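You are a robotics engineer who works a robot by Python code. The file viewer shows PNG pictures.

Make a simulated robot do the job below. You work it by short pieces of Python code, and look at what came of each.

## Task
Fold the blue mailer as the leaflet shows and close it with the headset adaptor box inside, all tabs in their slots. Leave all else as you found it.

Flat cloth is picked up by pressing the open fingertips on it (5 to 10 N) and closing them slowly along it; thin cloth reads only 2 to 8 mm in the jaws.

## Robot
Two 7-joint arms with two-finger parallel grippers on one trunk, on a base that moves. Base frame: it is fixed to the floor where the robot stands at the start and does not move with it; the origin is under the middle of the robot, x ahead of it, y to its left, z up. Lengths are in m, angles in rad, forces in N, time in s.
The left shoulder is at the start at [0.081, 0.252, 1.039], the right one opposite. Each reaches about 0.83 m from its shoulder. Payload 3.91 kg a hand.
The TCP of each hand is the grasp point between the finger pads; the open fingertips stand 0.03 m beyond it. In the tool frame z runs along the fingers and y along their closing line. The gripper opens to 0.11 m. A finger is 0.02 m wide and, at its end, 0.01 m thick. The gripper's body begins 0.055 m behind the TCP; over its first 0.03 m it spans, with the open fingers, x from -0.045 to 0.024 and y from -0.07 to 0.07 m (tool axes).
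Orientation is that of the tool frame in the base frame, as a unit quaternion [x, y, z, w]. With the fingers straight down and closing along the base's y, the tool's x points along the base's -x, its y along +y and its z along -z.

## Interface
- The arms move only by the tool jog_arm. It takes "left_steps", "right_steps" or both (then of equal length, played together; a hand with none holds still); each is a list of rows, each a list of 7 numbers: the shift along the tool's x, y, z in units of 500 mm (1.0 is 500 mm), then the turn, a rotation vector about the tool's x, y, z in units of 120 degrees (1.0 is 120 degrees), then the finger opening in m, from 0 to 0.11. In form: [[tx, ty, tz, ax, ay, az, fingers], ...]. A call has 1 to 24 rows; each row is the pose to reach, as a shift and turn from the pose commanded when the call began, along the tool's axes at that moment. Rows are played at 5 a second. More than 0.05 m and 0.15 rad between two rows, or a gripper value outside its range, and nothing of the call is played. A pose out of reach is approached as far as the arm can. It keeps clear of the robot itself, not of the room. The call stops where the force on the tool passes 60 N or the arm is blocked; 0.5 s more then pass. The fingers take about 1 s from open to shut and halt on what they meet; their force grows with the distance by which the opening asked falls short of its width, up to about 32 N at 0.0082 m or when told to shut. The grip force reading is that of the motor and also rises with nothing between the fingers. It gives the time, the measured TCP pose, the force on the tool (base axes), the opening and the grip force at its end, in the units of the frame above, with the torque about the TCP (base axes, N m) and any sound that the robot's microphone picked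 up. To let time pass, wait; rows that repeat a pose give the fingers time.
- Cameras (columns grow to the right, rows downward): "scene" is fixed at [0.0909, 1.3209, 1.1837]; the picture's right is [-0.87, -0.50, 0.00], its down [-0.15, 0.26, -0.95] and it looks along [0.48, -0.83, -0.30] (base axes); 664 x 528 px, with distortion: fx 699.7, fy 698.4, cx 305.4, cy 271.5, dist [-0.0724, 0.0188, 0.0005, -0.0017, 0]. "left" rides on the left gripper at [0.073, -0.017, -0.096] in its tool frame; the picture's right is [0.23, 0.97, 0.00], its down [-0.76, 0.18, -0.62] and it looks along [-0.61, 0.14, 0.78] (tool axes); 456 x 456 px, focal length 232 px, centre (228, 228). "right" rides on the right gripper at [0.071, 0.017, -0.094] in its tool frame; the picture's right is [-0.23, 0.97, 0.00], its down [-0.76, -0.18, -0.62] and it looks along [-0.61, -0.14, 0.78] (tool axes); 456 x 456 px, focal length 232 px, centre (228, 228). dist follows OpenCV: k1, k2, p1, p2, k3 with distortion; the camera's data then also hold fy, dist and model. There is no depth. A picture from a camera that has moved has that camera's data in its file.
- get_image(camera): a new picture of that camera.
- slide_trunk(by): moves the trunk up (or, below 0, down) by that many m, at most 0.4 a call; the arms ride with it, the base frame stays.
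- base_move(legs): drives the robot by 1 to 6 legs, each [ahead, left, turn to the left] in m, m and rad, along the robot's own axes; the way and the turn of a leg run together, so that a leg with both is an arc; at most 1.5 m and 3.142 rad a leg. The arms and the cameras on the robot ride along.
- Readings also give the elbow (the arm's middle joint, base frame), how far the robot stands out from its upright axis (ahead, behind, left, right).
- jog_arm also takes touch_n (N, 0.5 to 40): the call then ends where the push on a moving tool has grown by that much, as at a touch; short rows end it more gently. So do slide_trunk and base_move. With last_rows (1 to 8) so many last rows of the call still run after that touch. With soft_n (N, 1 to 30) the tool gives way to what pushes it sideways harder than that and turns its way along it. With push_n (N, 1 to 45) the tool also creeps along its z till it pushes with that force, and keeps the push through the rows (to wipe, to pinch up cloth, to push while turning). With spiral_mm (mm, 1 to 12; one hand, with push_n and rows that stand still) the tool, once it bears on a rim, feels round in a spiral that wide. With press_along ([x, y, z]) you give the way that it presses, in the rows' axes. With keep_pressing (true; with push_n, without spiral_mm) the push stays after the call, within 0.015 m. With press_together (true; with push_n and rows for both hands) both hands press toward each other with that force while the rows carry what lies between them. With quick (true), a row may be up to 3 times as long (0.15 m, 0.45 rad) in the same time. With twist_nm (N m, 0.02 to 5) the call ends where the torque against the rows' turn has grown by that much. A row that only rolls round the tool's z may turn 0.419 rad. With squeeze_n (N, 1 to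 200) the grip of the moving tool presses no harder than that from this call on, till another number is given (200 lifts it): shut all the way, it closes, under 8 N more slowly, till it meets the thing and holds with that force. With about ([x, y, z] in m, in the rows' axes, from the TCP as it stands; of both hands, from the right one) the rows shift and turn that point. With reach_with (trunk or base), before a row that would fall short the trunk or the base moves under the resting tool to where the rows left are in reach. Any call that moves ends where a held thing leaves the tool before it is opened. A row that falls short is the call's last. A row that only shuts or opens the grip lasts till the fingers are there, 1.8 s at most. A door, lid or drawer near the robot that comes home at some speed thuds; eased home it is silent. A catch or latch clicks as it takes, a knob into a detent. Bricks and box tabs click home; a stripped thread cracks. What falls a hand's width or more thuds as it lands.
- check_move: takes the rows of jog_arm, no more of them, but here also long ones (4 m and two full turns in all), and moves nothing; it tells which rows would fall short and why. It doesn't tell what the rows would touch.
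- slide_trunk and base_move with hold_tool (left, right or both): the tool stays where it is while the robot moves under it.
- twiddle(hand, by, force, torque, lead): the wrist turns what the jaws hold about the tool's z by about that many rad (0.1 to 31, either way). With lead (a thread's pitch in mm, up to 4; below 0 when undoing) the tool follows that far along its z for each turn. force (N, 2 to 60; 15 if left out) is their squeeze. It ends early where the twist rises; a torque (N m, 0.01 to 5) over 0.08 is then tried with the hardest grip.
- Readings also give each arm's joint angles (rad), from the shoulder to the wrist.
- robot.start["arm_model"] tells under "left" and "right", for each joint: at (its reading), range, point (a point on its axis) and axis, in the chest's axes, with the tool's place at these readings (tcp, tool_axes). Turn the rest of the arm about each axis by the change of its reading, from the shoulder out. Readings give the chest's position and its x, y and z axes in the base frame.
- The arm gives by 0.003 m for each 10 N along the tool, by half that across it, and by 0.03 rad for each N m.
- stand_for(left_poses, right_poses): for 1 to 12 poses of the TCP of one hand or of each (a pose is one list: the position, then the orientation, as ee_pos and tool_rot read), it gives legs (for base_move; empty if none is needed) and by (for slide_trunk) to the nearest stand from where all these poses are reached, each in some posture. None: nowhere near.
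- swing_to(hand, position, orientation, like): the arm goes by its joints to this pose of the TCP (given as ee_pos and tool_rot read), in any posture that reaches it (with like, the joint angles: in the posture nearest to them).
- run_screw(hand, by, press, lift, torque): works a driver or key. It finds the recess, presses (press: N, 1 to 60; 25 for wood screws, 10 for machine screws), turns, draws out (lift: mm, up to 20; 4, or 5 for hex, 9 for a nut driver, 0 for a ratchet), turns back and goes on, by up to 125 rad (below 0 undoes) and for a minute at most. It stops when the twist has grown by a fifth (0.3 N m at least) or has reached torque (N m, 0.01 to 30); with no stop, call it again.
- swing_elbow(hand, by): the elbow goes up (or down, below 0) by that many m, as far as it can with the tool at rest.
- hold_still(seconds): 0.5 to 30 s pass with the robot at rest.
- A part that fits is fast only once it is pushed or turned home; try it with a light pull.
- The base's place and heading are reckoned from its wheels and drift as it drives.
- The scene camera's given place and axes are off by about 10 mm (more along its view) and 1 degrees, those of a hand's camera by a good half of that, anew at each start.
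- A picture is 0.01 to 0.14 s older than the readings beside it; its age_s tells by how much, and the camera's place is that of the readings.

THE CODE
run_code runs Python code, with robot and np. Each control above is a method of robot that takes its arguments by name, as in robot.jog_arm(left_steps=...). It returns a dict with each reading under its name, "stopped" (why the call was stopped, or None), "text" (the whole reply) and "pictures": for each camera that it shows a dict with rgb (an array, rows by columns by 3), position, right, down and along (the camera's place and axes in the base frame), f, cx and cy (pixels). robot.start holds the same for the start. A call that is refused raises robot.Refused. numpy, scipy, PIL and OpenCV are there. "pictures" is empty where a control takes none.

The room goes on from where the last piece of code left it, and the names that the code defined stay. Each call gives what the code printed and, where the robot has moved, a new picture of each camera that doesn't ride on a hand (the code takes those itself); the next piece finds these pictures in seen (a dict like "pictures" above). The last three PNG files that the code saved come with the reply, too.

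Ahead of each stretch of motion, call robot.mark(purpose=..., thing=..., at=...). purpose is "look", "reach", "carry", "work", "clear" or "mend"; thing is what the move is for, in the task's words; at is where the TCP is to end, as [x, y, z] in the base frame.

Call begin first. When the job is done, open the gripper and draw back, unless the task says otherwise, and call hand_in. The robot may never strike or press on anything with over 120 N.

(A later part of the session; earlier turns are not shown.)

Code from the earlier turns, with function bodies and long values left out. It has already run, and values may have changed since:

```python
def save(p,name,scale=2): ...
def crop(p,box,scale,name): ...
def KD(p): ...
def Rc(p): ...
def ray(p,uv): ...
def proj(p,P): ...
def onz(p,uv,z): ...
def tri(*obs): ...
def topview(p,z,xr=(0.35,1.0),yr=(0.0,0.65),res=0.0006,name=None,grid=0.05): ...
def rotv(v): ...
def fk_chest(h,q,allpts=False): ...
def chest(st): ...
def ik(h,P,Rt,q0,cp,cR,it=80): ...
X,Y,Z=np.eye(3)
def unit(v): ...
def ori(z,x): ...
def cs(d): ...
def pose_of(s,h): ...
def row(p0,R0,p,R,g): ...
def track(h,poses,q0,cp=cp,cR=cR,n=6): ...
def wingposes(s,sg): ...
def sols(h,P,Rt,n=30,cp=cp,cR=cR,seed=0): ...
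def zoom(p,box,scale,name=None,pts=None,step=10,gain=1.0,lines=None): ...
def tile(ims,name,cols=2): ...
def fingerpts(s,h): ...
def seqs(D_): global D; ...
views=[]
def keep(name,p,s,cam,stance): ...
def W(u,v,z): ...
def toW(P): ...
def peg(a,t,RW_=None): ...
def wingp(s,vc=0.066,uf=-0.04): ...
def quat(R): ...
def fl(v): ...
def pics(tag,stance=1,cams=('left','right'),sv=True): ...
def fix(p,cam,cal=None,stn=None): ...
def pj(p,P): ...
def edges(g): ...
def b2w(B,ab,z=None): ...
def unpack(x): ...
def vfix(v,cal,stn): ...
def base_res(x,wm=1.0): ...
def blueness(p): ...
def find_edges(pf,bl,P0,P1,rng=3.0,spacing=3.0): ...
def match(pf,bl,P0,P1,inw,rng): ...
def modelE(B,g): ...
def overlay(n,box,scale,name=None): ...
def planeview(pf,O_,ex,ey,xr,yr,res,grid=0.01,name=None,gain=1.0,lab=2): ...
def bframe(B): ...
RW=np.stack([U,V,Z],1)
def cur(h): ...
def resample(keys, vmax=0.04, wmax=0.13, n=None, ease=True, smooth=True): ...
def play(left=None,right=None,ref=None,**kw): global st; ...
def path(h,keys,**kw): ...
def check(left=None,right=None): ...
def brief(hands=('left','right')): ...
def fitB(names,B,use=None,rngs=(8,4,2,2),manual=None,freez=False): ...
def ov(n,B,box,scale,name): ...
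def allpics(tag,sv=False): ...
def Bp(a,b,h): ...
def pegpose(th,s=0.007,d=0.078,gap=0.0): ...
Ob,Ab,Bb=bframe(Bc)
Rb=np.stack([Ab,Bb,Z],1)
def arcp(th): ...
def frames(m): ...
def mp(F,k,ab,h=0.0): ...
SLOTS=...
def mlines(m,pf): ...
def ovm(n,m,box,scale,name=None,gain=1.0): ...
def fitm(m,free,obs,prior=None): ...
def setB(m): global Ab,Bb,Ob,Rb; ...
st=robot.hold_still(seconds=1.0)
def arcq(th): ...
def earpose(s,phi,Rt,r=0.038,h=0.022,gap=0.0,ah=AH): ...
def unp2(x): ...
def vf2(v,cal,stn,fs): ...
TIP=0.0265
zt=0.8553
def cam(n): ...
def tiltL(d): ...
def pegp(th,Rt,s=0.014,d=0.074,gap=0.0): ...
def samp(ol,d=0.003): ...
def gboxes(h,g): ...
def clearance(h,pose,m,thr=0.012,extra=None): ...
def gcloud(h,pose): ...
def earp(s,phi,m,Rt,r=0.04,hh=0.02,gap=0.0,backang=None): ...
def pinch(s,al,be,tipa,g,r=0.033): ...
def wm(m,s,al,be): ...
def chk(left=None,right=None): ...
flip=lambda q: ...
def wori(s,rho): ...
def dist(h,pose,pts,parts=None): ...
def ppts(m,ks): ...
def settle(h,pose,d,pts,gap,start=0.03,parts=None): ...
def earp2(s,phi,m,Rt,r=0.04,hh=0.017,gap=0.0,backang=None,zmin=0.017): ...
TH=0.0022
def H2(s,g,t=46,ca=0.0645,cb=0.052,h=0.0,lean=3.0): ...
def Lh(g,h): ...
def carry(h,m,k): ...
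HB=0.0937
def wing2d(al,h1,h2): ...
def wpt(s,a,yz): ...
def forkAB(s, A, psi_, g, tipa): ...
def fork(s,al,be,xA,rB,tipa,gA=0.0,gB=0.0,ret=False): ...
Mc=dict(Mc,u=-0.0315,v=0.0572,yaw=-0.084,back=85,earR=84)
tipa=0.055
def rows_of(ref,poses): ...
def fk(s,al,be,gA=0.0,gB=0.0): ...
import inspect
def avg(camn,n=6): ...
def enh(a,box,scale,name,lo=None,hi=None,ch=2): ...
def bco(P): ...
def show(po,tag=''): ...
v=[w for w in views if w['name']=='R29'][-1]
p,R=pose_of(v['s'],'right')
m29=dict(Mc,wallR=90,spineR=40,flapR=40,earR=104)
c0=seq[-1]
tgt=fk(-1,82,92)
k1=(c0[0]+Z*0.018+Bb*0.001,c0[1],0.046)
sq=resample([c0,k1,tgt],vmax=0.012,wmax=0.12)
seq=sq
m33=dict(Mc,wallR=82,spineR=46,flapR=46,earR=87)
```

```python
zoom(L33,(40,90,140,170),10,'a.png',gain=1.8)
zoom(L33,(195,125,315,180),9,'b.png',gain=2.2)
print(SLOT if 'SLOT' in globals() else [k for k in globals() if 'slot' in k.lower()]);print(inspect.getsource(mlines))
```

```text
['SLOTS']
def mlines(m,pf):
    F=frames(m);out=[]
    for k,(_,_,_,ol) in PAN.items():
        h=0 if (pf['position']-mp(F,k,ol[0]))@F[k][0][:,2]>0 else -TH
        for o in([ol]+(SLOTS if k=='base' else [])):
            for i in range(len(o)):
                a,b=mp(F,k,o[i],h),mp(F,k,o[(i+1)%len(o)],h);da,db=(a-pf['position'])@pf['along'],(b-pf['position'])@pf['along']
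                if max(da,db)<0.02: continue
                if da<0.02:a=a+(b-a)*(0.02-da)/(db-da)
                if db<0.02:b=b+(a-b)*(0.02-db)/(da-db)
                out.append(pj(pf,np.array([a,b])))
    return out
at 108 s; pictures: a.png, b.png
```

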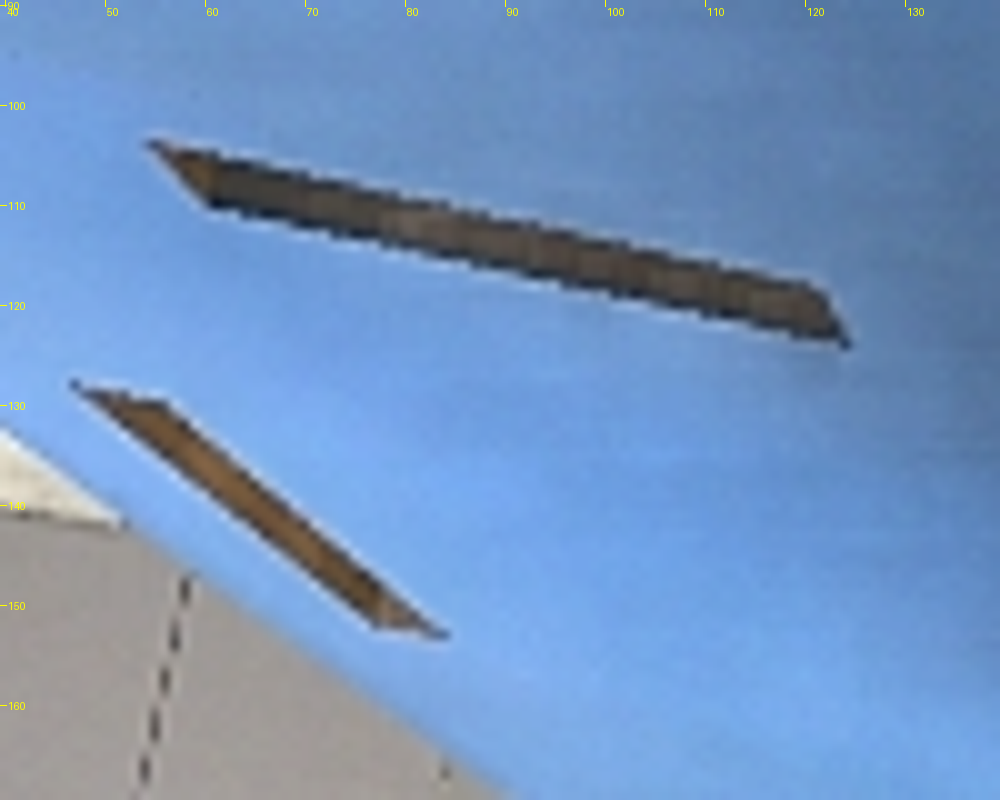

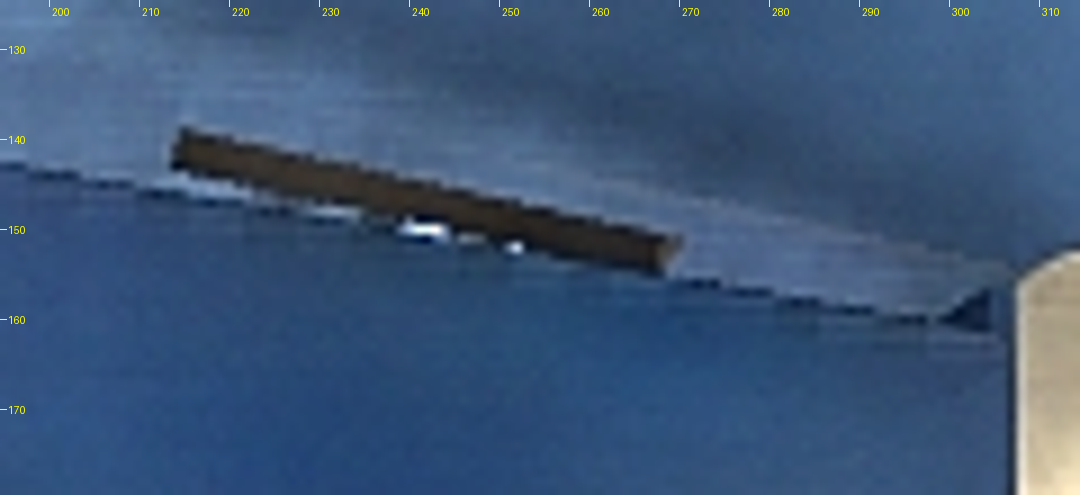

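```python
print(SLOTS)
def slotpt(i,fa,fb):
    s=np.array(SLOTS[i]);return (s[:,0].max() if fa else s[:,0].min(), s[:,1].max() if fb else s[:,1].min())
iLF=[i for i,s in enumerate(SLOTS) if np.mean(s,0)[1]>0.08 and np.mean(s,0)[0]<0.07][0]
iLR=[i for i,s in enumerate(SLOTS) if np.mean(s,0)[1]>0.08 and np.mean(s,0)[0]>0.07][0]
iFL=[i for i,s in enumerate(SLOTS) if 0<np.mean(s,0)[1]<0.07][0]
iFR=[i for i,s in enumerate(SLOTS) if -0.07<np.mean(s,0)[1]<0][0]
obsL=[('L33','base',slotpt(iLF,0,1),(53.5,103.3)),('L33','base',slotpt(iLF,0,0),(60.5,110.3)),('L33','base',slotpt(iLF,1,1),(121.5,118)),('L33','base',slotpt(iLF,1,0),(125,124.3)),
('L33','base',slotpt(iLR,0,1),(214.5,138.5)),('L33','base',slotpt(iLR,0,0),(213.3,143.3)),('L33','base',slotpt(iLR,1,1),(270.5,150.7)),
('L33','base',slotpt(iFL,0,1),(45.8,127.5)),('L33','base',slotpt(iFL,1,1),(56,129.7)),('L33','base',slotpt(iFL,1,0),(85,153.5)),('L33','base',slotpt(iFL,0,0),(77,152.5))]
mL=fitm(m33,['u','v','yaw'],obsL)
mL2=fitm(m33,['u','v','yaw','z'],obsL)
obsR=[('R33','flapR',(0.0135,-0.1525),(224,216.5),-TH),('R33','flapR',(0.132,-0.1525),(225.5,140.3),-TH),('R33','flapR',(0.129,-0.2036),(192.5,180.5),-TH),
('R33','wallR',(0.0092,-0.1465),(237.5,226),-TH),('R33','wallR',(0.0092,-0.1465),(234.5,229),0),('R33','spineR',(0.013,-0.1465),(236,221),-TH),('R33','wallR',(0.136,-0.1465),(234.5,142),-TH),('R33','base',(0.134,0.089),(189,273),0)]
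mR=fitm(mL,['wallR','spineR','flapR'],obsR)
mR=fitm(mL,['u','v','yaw','wallR','spineR','flapR'],obsR,prior={'u':(mL['u'],0.001),'v':(mL['v'],0.001),'yaw':(mL['yaw'],0.005)})
```

```text
[[(0.0271, 0.084), (0.0526, 0.084), (0.0526, 0.0887), (0.0271, 0.0887)], [(0.0915, 0.084), (0.117, 0.084), (0.117, 0.0887), (0.0915, 0.0887)], [(0.0083, 0.0291), (0.0132, 0.0291), (0.0132, 0.0608), (0.0083, 0.0608)], [(0.0271, -0.084), (0.0526, -0.084), (0.0526, -0.0887), (0.0271, -0.0887)], [(0.0915, -0.084), (0.117, -0.084), (0.117, -0.0887), (0.0915, -0.0887)], [(0.0083, -0.0291), (0.0132, -0.0291), (0.0132, -0.0608), (0.0083, -0.0608)]]
{'u': -0.0276, 'v': 0.0585, 'yaw': -0.0857} res [ 0.8 -0.1  0.4 -0.4 -0.2 -0.  -0.4 -0.5 -0.2 -0.  -0.  -0.3 -0.7  0.   0.3 -0.3  0.7 -0.3 -0.  -0.2 -0.2 -0.8]
{'u': -0.0273, 'v': 0.0589, 'yaw': -0.0836, 'z': 0.8556} res [ 0.3  0.1 -0.1 -0.2 -0.4  0.2 -0.6 -0.3  0.1  0.2  0.3 -0.   0.   0.2  0.1  0.   0.4  0.  -0.   0.1 -0.2 -0.5]
{'wallR': 87.8, 'spineR': 67.6, 'flapR': 17.3} res [-1.5  0.9 -0.   0.   0.2 -0.3 -2.1 -8.8 -1.7 -9.  -3.1 -8.4 -1.9 -6.8 -0.1 -3.5]
{'u': -0.0354, 'v': 0.0586, 'yaw': -0.0849, 'wallR': 87.5, 'spineR': 17.4, 'flapR': 70.3} res [-2.4  0.8 -0.4 -3.6  0.3 -0.5 -0.6 -0.3 -0.5 -0.3  0.1 -0.5 -1.3 -4.8 -0.7  0.7 -7.8  0.   0.2]
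at 108 s; pictures: none, as the robot has not moved
```

```python
Mc=dict(Mc,u=-0.0276,v=0.0585,yaw=-0.085);setB(Mc)
c0=seq[-1];show(c0,'now')
bes=np.arange(98,159,6.0);als=np.interp(bes,[98,122,140,158],[84.5,84.5,86.5,88])
sq=[fk(-1,a,b) for a,b in zip(als,bes)]
for p_ in sq[::3]: show(p_)
robot.mark(purpose='work',thing='right roll-over flap of the blue mailer',at=[float(x) for x in sq[-1][0]])
play(right=sq,ref={'right':c0},touch_n=12);seq=sq
brief();allpics('34');show(cur('right'),'meas');show(sq[-1],'cmd');print(st['text'][:600])
zoom(R34,(60,60,400,330),3,'a.png',step=20,gain=1.5)
zoom(L34,(140,170,260,280),8,'b.png',gain=2.2)
zoom(S34,(430,185,530,260),9,'c.png',gain=2)
```

```text
now abh [ 0.0274 -0.0821  0.0484] y [ 0.003 -0.716 -0.699] g 0.0575 padA [ 0.0275 -0.1026  0.0283] padB [ 0.0273 -0.0615  0.0684]
 abh [ 0.0285 -0.0814  0.0458] y [-0.    -0.784 -0.62 ] g 0.0553 padA [ 0.0285 -0.1031  0.0287] padB [ 0.0285 -0.0598  0.063 ]
 abh [ 0.0285 -0.0804  0.0394] y [-0.    -0.886 -0.464] g 0.0475 padA [ 0.0285 -0.1014  0.0284] padB [ 0.0285 -0.0593  0.0504]
 abh [ 0.0285 -0.0811  0.0331] y [-0.    -0.957 -0.292] g 0.0376 padA [ 0.0285 -0.0991  0.0276] padB [ 0.0285 -0.0631  0.0386]
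 abh [ 0.0285 -0.0836  0.0283] y [ 0.    -0.993 -0.121] g 0.0265 padA [ 0.0285 -0.0968  0.0267] padB [ 0.0285 -0.0705  0.0299]
t 110.4 stopped None {}
  left W [0.0838 0.1149 0.8812] z [-0.0284 -0.733  -0.6796] F(W) [ 0.2864 -0.134  21.5   ] T [-0.37, 0.75, -0.01] open 0.0688 grip 0.1 q [ 1.94  0.38 -2.21  1.23 -0.23  0.66  1.48]
  right W [-0.0075 -0.0276  0.8838] z [ 0.9963 -0.0852  0.011 ] F(W) [-2.2673 -4.7696  6.3   ] T [-0.02, 0.04, 0.08] open 0.0231 grip 5.9 q [ 0.87  0.45 -1.39  1.87 -1.01 -1.42 -1.45]
meas abh [ 0.0273 -0.0841  0.0285] y [ 0.001 -0.997 -0.073] g 0.0231 padA [ 0.0273 -0.0956  0.0277] padB [ 0.0273 -0.0726  0.0293]
cmd abh [ 0.0285 -0.0848  0.0271] y [-0.    -0.998 -0.069] g 0.0226 padA [ 0.0285 -0.0961  0.0263] padB [ 0.0285 -0.0735  0.0279]
time_s: 110.4
left_ee_pos: [0.4704, 0.2378, 0.8812]
left_tool_rot: [0.638, 0.658, -0.265, 0.3]
left_wrist_force: [0.3, -0.1, 21.5]
left_still pressing with: 20
left_ft_torque: [-0.37, 0.75, -0.01]
left_opening: 0.0688
left_finger_force: 0.1
left_joint angles: [1.944, 0.379, -2.213, 1.225, -0.234, 0.663, 1.477]
left_elbow: [0.2386, 0.513, 1.1749]
right_ee_pos: [0.3962, 0.0857, 0.8838]
right_tool_rot: [0.703, -0.015, 0.71, -0.037]
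right_wrist_force: [-1.7, -5.0, 6.3]
right_ft_torque: [-0.02, 0.04, 0.08]
right_opening: 0.0231
right_finger_force: 5.9
right_joint angles: [0.874, 0.452, -1.386, 1.86
at 110 s; pictures: scene, a.png, b.png, c.png
```

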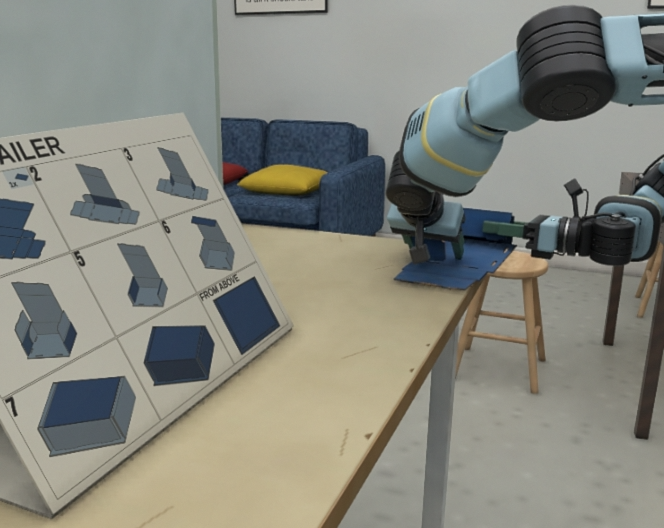

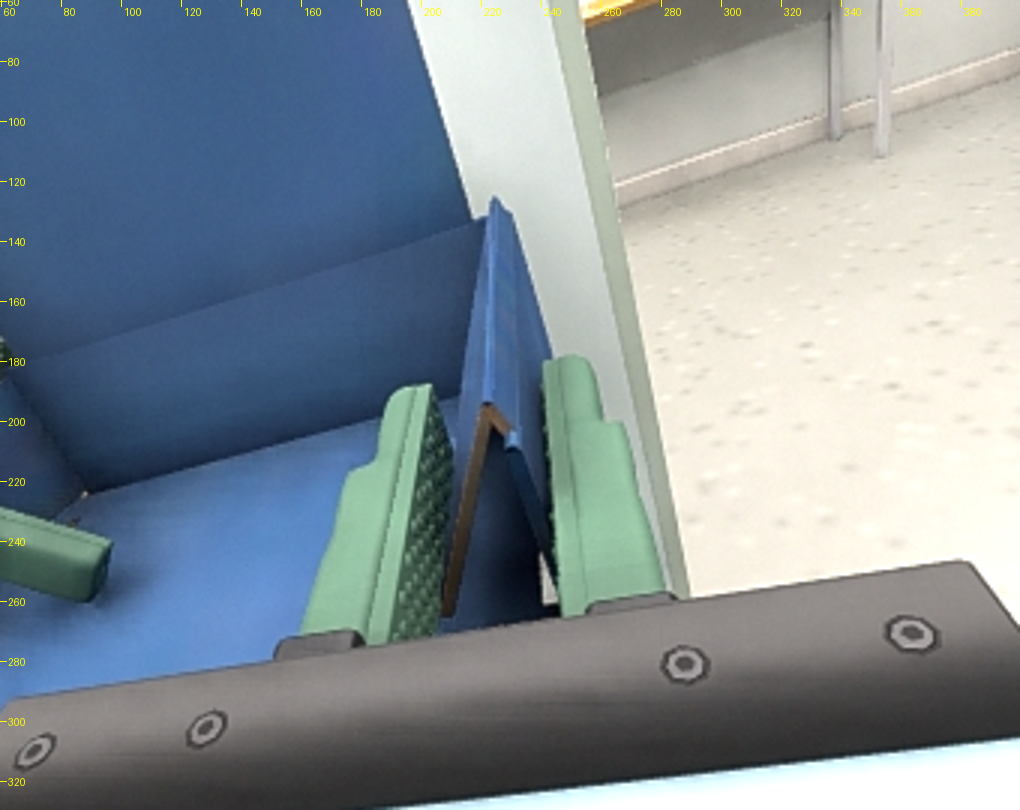

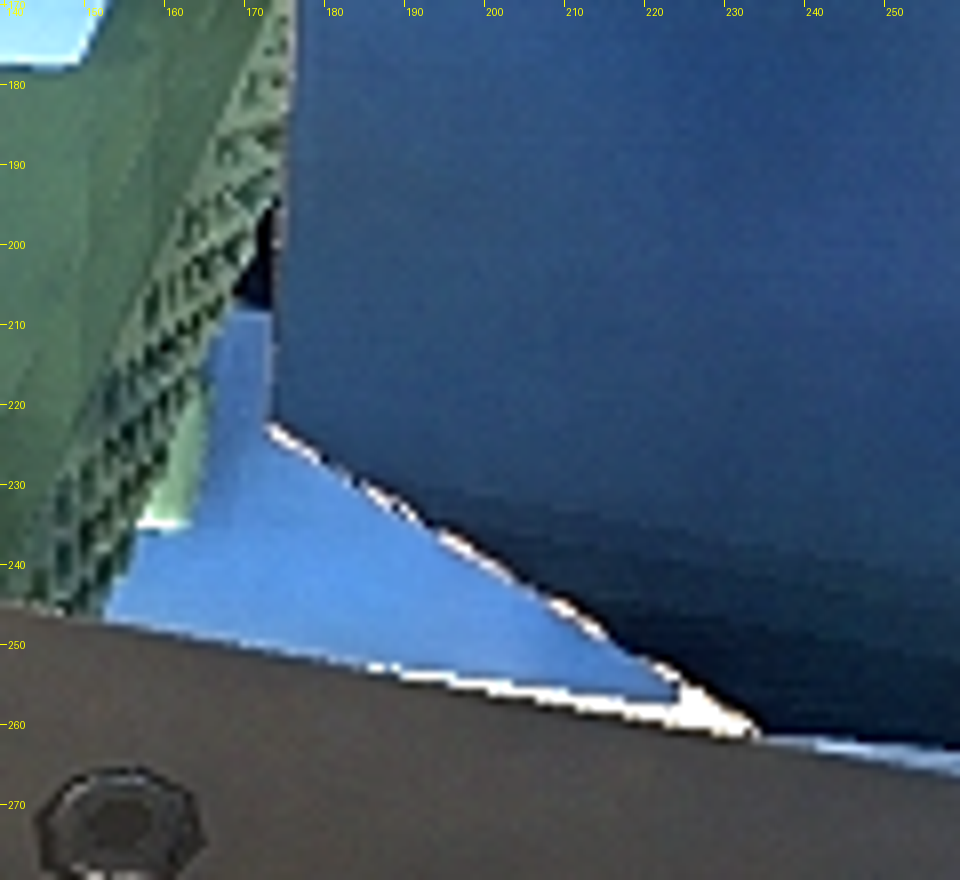

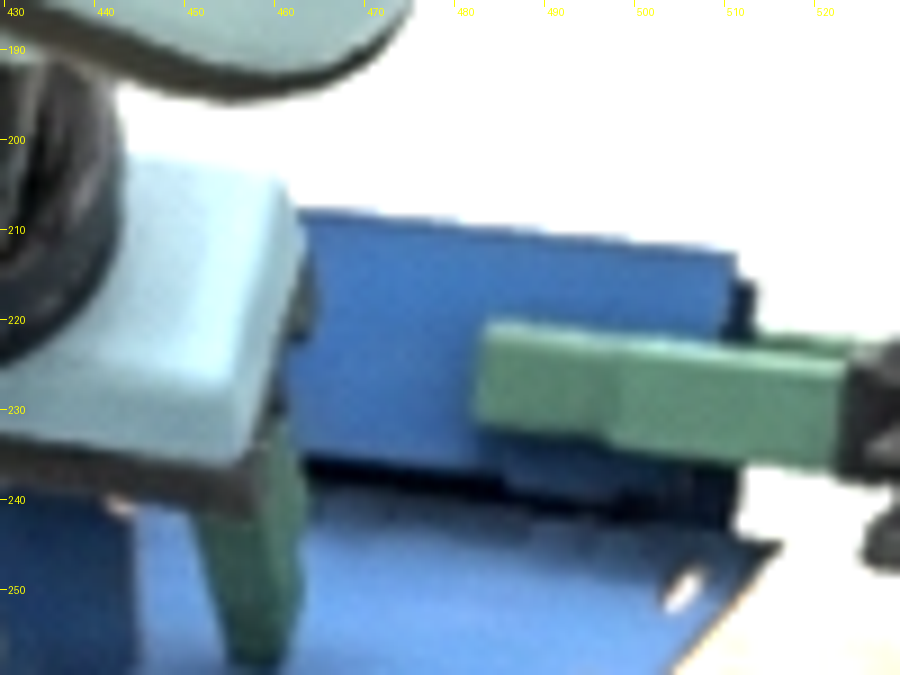

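```python
m34=dict(Mc,wallR=88,spineR=40,flapR=118,earR=88)
ovm('R34',m34,(170,110,290,280),6,'a.png',gain=1.6)
zoom(R34,(190,180,260,275),11,'b.png',gain=1.8)
ovm('S34',m34,(430,195,530,260),9,'c.png',gain=2)
```

```text
at 110 s; pictures: a.png, b.png, c.png
```

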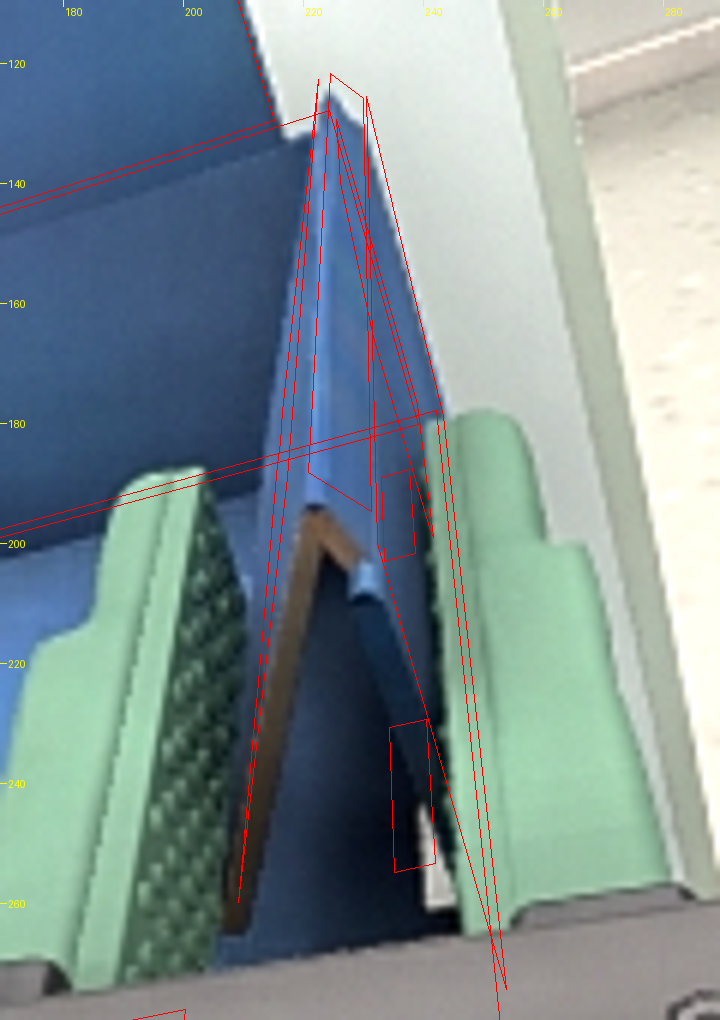

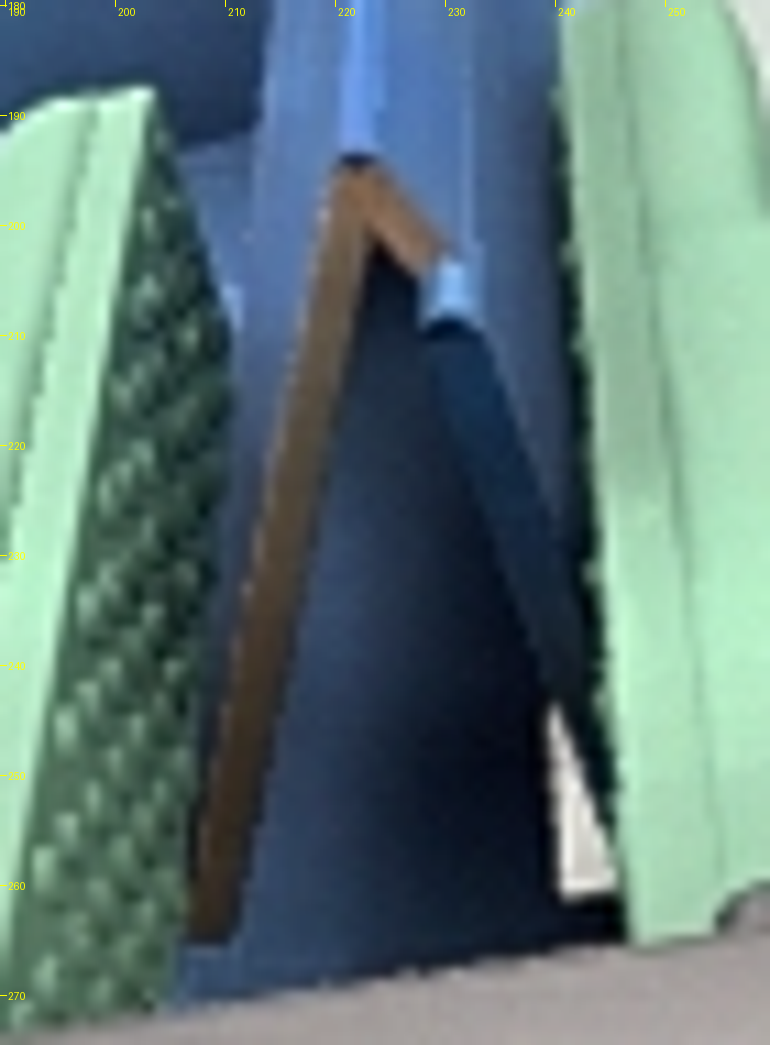

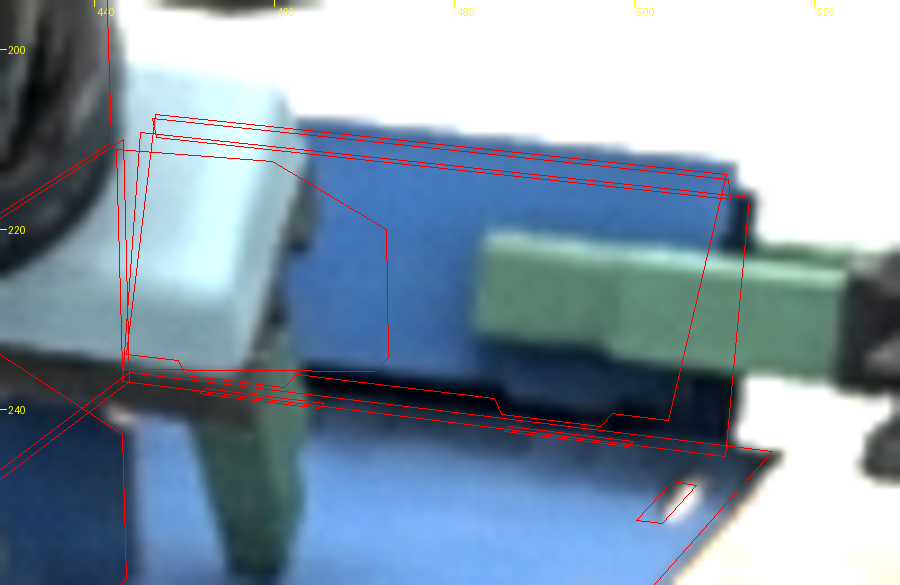

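```python
c0=seq[-1]
def fz(bA,hA,g,psi_=180): return forkAB(-1,(bA-HB,hA+TH/2),psi_,g,tipa)
show(fz(0.0965,0.025,0.0087))
sq=[fz(0.0963,0.0245,0.019,178),fz(0.0965,0.0225,0.0155,180),fz(0.0967,0.021,0.012,181),fz(0.0968,0.0195,0.0085,181),fz(0.0968,0.018,0.0085,181),fz(0.0968,0.0165,0.0085,181)]
robot.mark(purpose='work',thing='right roll-over flap tabs into their slots',at=[float(x) for x in sq[-1][0]])
play(right=sq,ref={'right':c0},touch_n=25);seq=sq
brief();allpics('35');show(cur('right'),'meas');show(sq[-1],'cmd');print([l for l in st['text'].split('\n') if not l.startswith(('left_','right_'))])
zoom(R35,(170,110,290,280),6,'a.png',gain=1.6)
zoom(L35,(140,170,260,280),8,'b.png',gain=2.2)
zoom(S35,(430,185,530,260),9,'c.png',gain=2)
```

```text
abh [ 0.0285 -0.0922  0.025 ] y [-0. -1. -0.] g 0.0087 padA [ 0.0285 -0.0965  0.025 ] padB [ 0.0285 -0.0878  0.025 ]
t 112.1 stopped None {}
  left W [0.0837 0.1149 0.8812] z [-0.0295 -0.733  -0.6796] F(W) [ 0.0463  0.3973 19.1   ] T [-0.34, 0.69, -0.01] open 0.0688 grip 0.1 q [ 1.94  0.38 -2.21  1.23 -0.23  0.66  1.48]
  right W [-0.0068 -0.0348  0.8754] z [ 0.9969 -0.0777  0.014 ] F(W) [-2.0589 -2.9817 10.5   ] T [0.0, -0.01, 0.05] open 0.0094 grip 7.8 q [ 0.88  0.47 -1.4   1.85 -1.01 -1.4  -1.49]
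meas abh [ 0.0287 -0.0912  0.0201] y [ 0.007 -1.     0.007] g 0.0094 padA [ 0.0287 -0.0959  0.0201] padB [ 0.0286 -0.0865  0.0201]
cmd abh [ 0.0285 -0.0926  0.0164] y [-0.    -1.     0.017] g 0.0085 padA [ 0.0285 -0.0968  0.0165] padB [ 0.0285 -0.0883  0.0164]
['time_s: 112.1', "right joints allow a turn about the tool's z of: [4.712, -2.269]", 'trunk travel left (down, up): [-0.448, 0.066]', 'robot x, y, heading: [-0.0911, 0.1237, 0.104]', 'stands out: [0.627, 0.28, 0.434, 0.44]', 'chest position: [-0.0605, 0.1295, 1.1974]', 'chest axes: [[0.9299, 0.0955, -0.3553], [-0.1021, 0.9948, 0.0002], [0.3535, 0.0361, 0.9347]]']
at 112 s; pictures: scene, a.png, b.png, c.png
```

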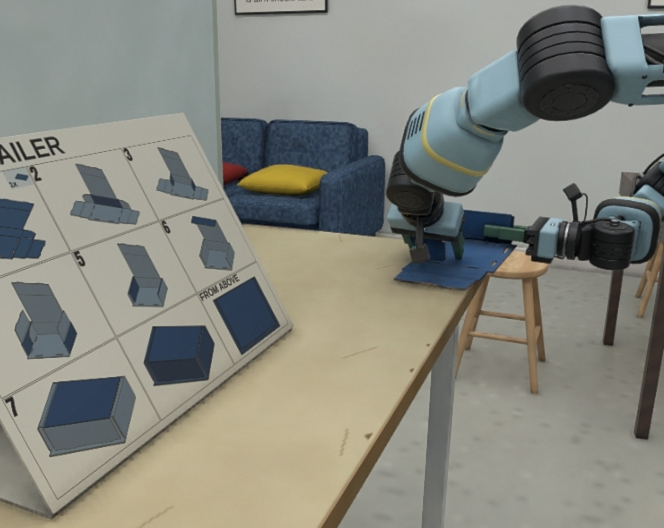

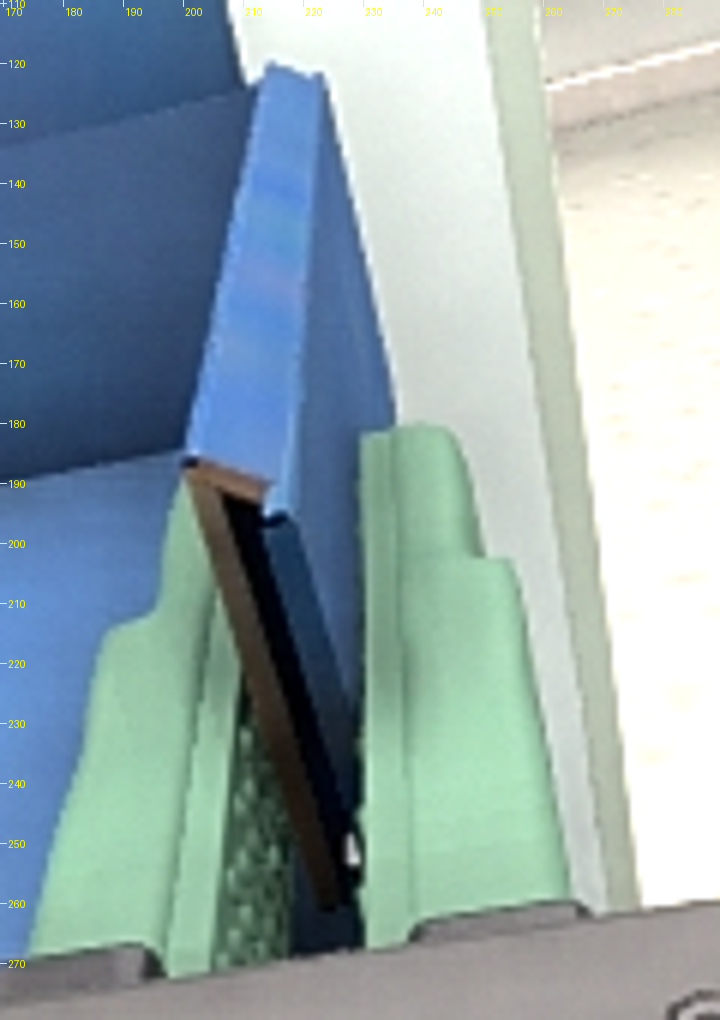

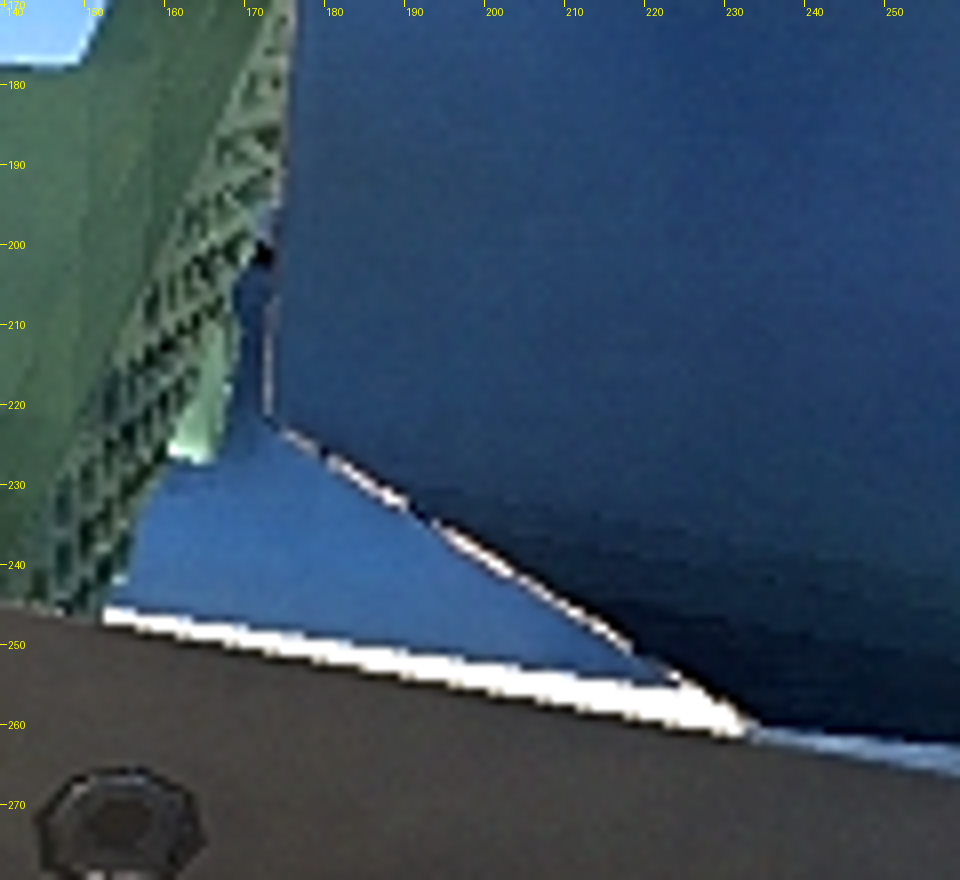

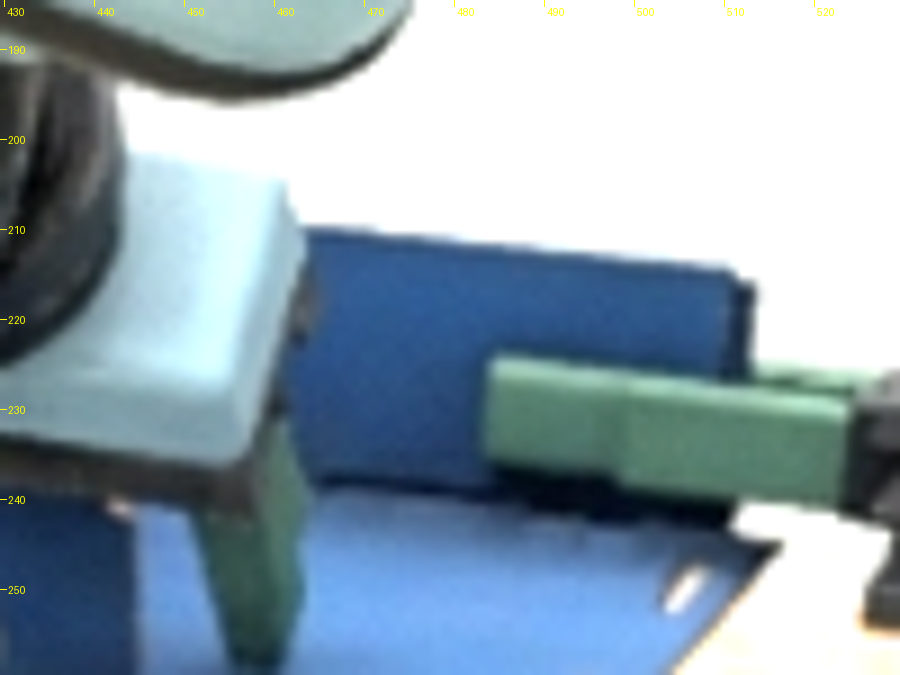

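```python
aR=avg('right',6)
zoom(aR,(195,175,245,275),11,'a.png',gain=2.2)
pf=cam('R35');pf2=dict(pf);pf2['position']=pf['position']-pf['down']*0.003
def bp(pf,uv,a):
    d=unit(pf['right']*(uv[0]-pf['cx'])/pf['f']+pf['down']*(uv[1]-pf['cy'])/pf['f']+pf['along']);o=bco(pf['position']);d=Rb.T@d;return o+d*(a-o[0])/d[0]
for nm,uv,a in[('h2 front',(202,187),0.0135),('h1 front',(214.5,192.5),0.013),('wall top',(215,196),0.0092),('flap bottom',(224.5,260.5),0.0168),('slot front',(228.5,253.5),0.0271),('h2 rear',(214,120),0.132),('h1 rear',(222,122),0.136)]:
    print(nm,bp(pf,uv,a),bp(pf2,uv,a))
m35=dict(Mc,wallR=90,spineR=60,flapR=118,earR=88)
zoom(aR,(185,110,255,275),6.5,'b.png',gain=2.2,lines=mlines(m35,pf2))
```

```text
h2 front [ 0.0135 -0.0894  0.0505] [ 0.0135 -0.0903  0.0537]
h1 front [ 0.013  -0.0945  0.0467] [ 0.013  -0.0953  0.05  ]
wall top [ 0.0092 -0.095   0.047 ] [ 0.0092 -0.0958  0.0503]
flap bottom [ 0.0168 -0.0882 -0.0028] [ 0.0168 -0.0891  0.0014]
slot front [ 0.0271 -0.0896 -0.0073] [ 0.0271 -0.0905 -0.0032]
h2 rear [ 0.132  -0.0883  0.0518] [ 0.132  -0.089   0.0546]
h1 rear [ 0.136  -0.0944  0.0479] [ 0.136  -0.095   0.0507]
at 112 s; pictures: a.png, b.png
```

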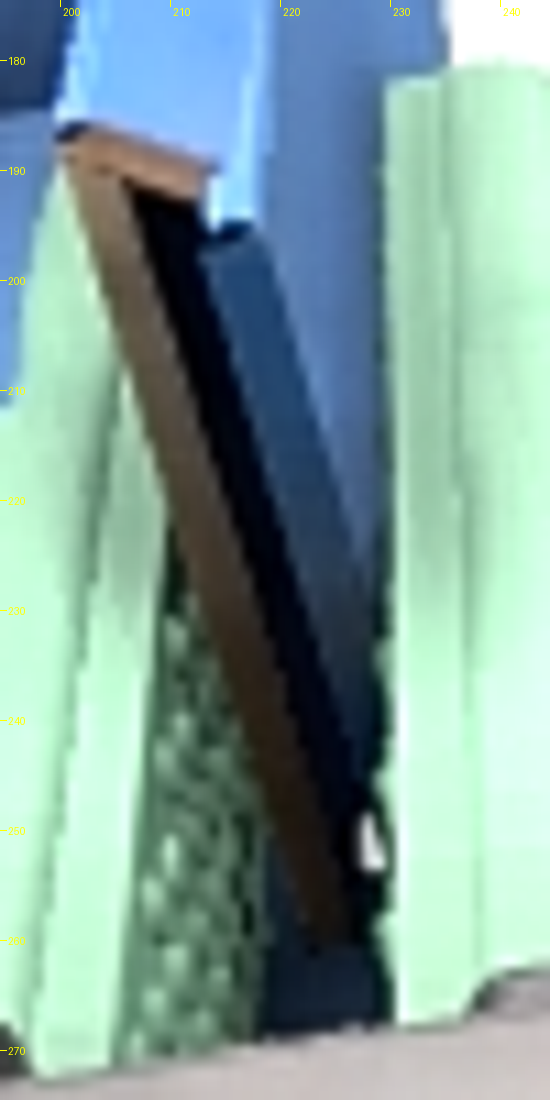

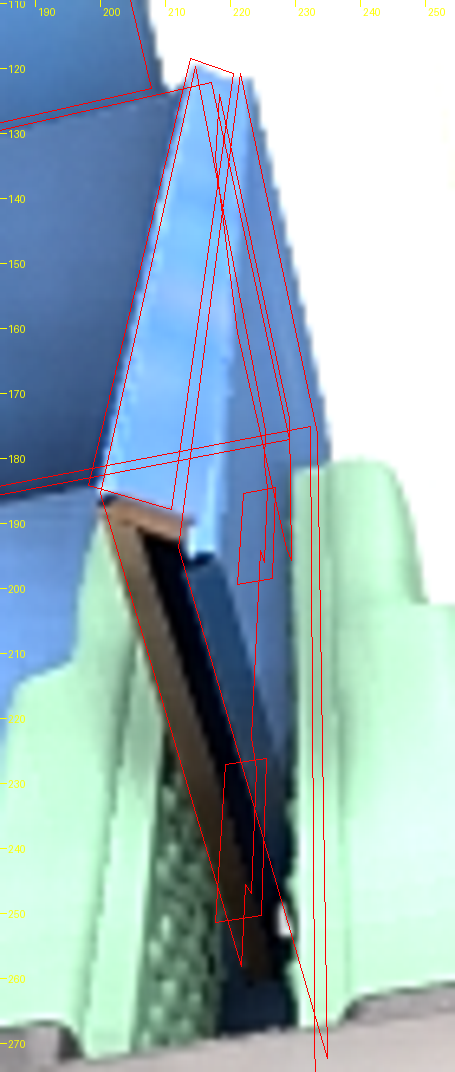

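```python
def sh(n,d=0.003,f=0.0):
    q=dict(cam(n));q['position']=q['position']-q['down']*d+q['along']*f;return q
def bph(pf,uv,h):
    d=unit(pf['right']*(uv[0]-pf['cx'])/pf['f']+pf['down']*(uv[1]-pf['cy'])/pf['f']+pf['along']);o=bco(pf['position']);d=Rb.T@d;return o+d*(h-o[2])/d[2]
for d in(0.003,0.004):
    print('slot inner front (R34)',bph(sh('R34',d),(240.2,261.3),0),bph(sh('R34',d),(239.6,245),0))
    print('R35 white',bph(sh('R35',d),(227.3,253.5),-0.001),bph(sh('R35',d),(229.7,253.5),-0.001))
    print('R35 flap bottom',bph(sh('R35',d),(222.3,260.3),0.004),bph(sh('R35',d),(226.7,260.3),0.004))
    print('R29 slot',[np.round(bph(sh('R29',d),uv,0),4) for uv in[(162.5,250.5),(166,252),(154.5,274),(159.5,277.5)]])
```

```text
slot inner front (R34) [ 0.0244 -0.0873  0.    ] [ 0.0401 -0.0875  0.    ]
R35 white [ 0.025  -0.0902 -0.001 ] [ 0.0247 -0.0918 -0.001 ]
R35 flap bottom [ 0.0146 -0.0884  0.004 ] [ 0.0141 -0.0911  0.004 ]
R29 slot [array([ 0.0476, -0.0827,  0.    ]), array([ 0.0498, -0.0869,  0.    ]), array([ 0.0239, -0.0824,  0.    ]), array([ 0.0252, -0.0882,  0.    ])]
slot inner front (R34) [ 0.0258 -0.0874 -0.    ] [ 0.0416 -0.0876  0.    ]
R35 white [ 0.0264 -0.0902 -0.001 ] [ 0.0261 -0.0918 -0.001 ]
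R35 flap bottom [ 0.016  -0.0884  0.004 ] [ 0.0155 -0.0911  0.004 ]
R29 slot [array([ 0.0486, -0.0823,  0.    ]), array([ 0.0509, -0.0865,  0.    ]), array([ 0.0248, -0.0819,  0.    ]), array([ 0.0261, -0.0877,  0.    ])]
at 112 s; pictures: none, as the robot has not moved
```

```python
c0=seq[-1]
sq=[fz(0.0968-(0.0085-g)/2,h,g,181) for h,g in[(0.0155,0.0052),(0.0135,0.0052),(0.0115,0.0052),(0.0095,0.0052),(0.0075,0.0052),(0.006,0.0052)]]
robot.mark(purpose='work',thing='right roll-over flap tabs into their slots',at=[float(x) for x in sq[-1][0]])
play(right=sq,ref={'right':c0},touch_n=25);seq=sq
brief();allpics('36');show(cur('right'),'meas');show(sq[-1],'cmd')
def extra(): print([l for l in st['text'].split('\n') if not l.startswith(('left_','right_','chest','stands','trunk','robot x','right joints','left joints','time_s'))])
extra()
zoom(R36,(170,100,290,280),6,'a.png',gain=1.8)
zoom(L36,(140,170,260,280),8,'b.png',gain=2.2)
zoom(S36,(430,185,530,260),9,'c.png',gain=2)
```

```text
t 113.8 stopped None {}
  left W [0.0836 0.115  0.8813] z [-0.0275 -0.7318 -0.6809] F(W) [ 0.8293  0.2054 19.    ] T [-0.32, 0.67, 0.03] open 0.0687 grip 0.0 q [ 1.94  0.38 -2.21  1.23 -0.23  0.66  1.48]
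  right W [-0.0074 -0.0345  0.8687] z [ 0.9966 -0.0805  0.0197] F(W) [-2.572  -3.9287 19.    ] T [0.01, -0.07, 0.2] open 0.009 grip 15.2 q [ 0.87  0.47 -1.4   1.83 -1.03 -1.4  -1.47]
meas abh [ 0.028  -0.0909  0.0134] y [ 0.004 -1.     0.005] g 0.009 padA [ 0.028  -0.0954  0.0134] padB [ 0.028  -0.0864  0.0134]
cmd abh [ 0.0285 -0.0926  0.006 ] y [-0.    -1.     0.017] g 0.0052 padA [ 0.0285 -0.0952  0.006 ] padB [ 0.0285 -0.09    0.0059]
[]
at 114 s; pictures: scene, a.png, b.png, c.png
```

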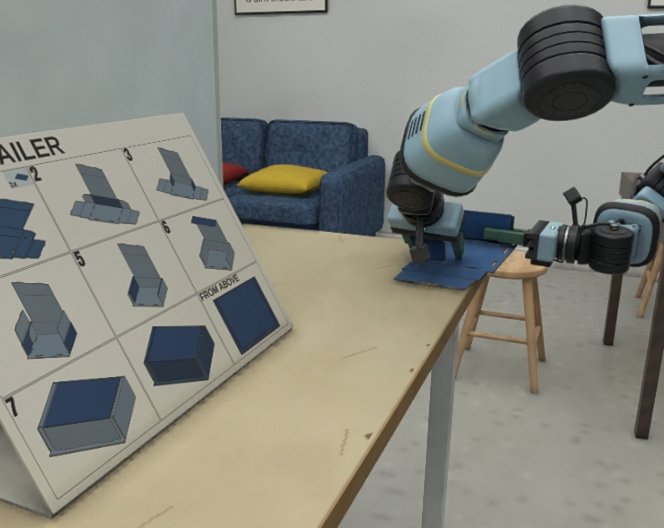

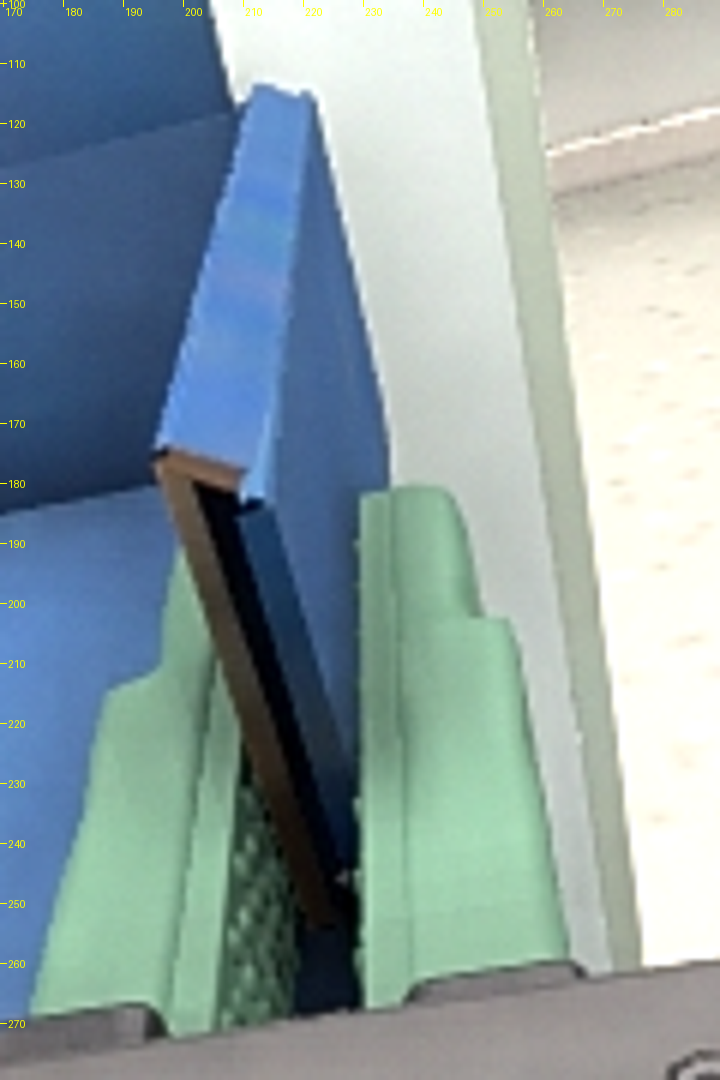

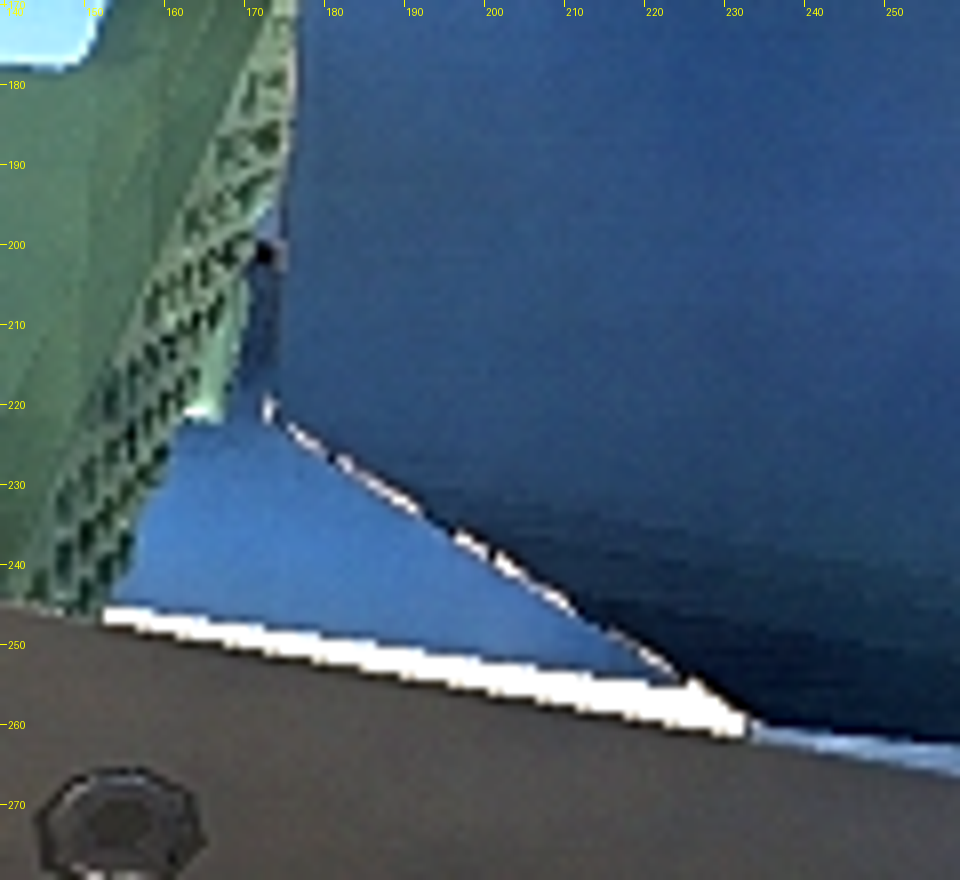

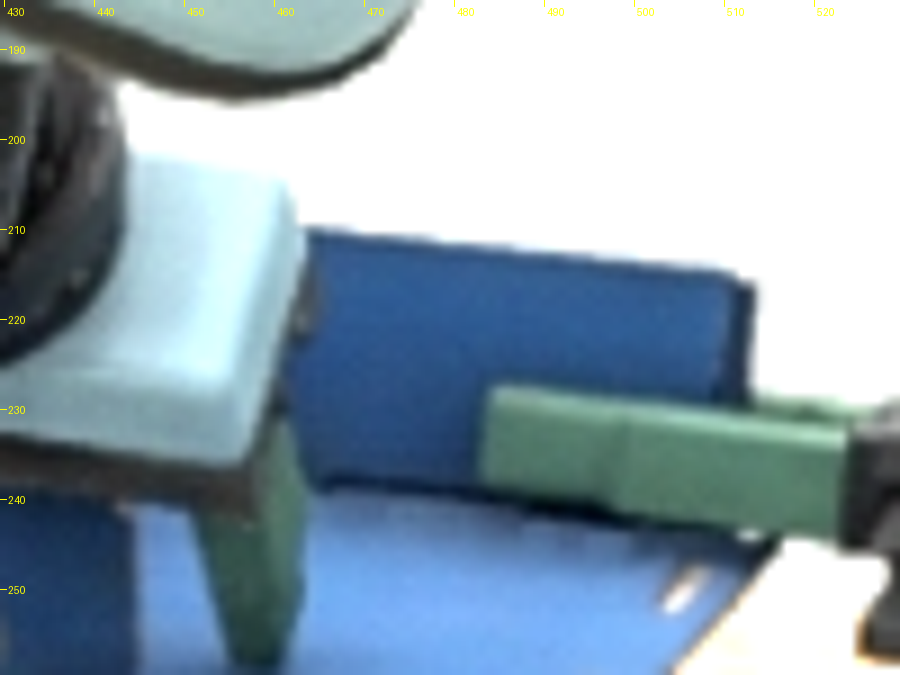

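```python
mb=fitm(dict(Mc,earL=87),['back','earL'],[('L36','earL',(0.169,0.1465),(173,221.5),-TH),('L36','earL',(0.142,0.1465),(176.5,149),-TH),('L36','earL',(0.139,0.1435),(186,141.5),-TH)])
Mc=dict(Mc,wallR=90,spineR=56,flapR=122,earR=90,back=mb['back'])
Mn=dict(Mc,u=-0.033,v=0.108,yaw=0.06)
pL,RL,gL=cur('left');show(cur('left'))
Rbn=RW@rotv(Z*Mn['yaw']);Obn=W(Mn['u'],Mn['v'],zt)
Bn=lambda a,b,h:Obn+a*Rbn[:,0]+b*Rbn[:,1]+h*Z
Rp=peg(-90,12,Rbn)
def pressL(h,a=0.075,b=-0.0895): return (Bn(a,b,h)-Rp[:,2]*TIP,Rp,0.0)
k1=(pL+Z*0.009,RL,gL);k2=(pL+Z*0.016,RL,0.078);k3=(pL+Z*0.02-RL[:,2]*0.075,RL,0.078)
k4=(k3[0]-Ab*0.035+Z*0.02,RL,0.03)
for k in(k1,k2,k3,k4): print(clearance('left',(k[0]-Z*0.007,k[1],k[2]),Mc))
sqL=resample([(pL,RL,gL),k1,k2,k3,k4,pressL(0.095,b=-0.03),pressL(0.07),pressL(0.055)],vmax=0.03,wmax=0.12)
print(len(sqL),chk(left=sqL))
```

```text
{'back': 85.9, 'earL': 84.1} res [ 0.8 -3.2  4.   0.1  3.   1.5]
 abh [0.106  0.0657 0.026 ] y [0.999 0.014 0.036] g 0.0687 padA [0.1403 0.0662 0.0272] padB [0.0716 0.0653 0.0248]
fing+/lid:-1.3 fing+/back:-0.6 fing+/earL:-0.4 tip-/base:1.1 tip+/back:1.6 tip-/table:3.4 tip+/table:6.0 body/lid:6.2 tip+/base:7.0 fing-/earL:9.1
fing+/lid:2.7 fing+/back:4.3 fing+/earL:4.5 tip+/back:5.7 body/lid:6.2 tip-/base:8.0 tip+/lid:9.8 tip-/table:10.0
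tip+/lid:11.8

15 every row is in reach
at 114 s; pictures: scene
```

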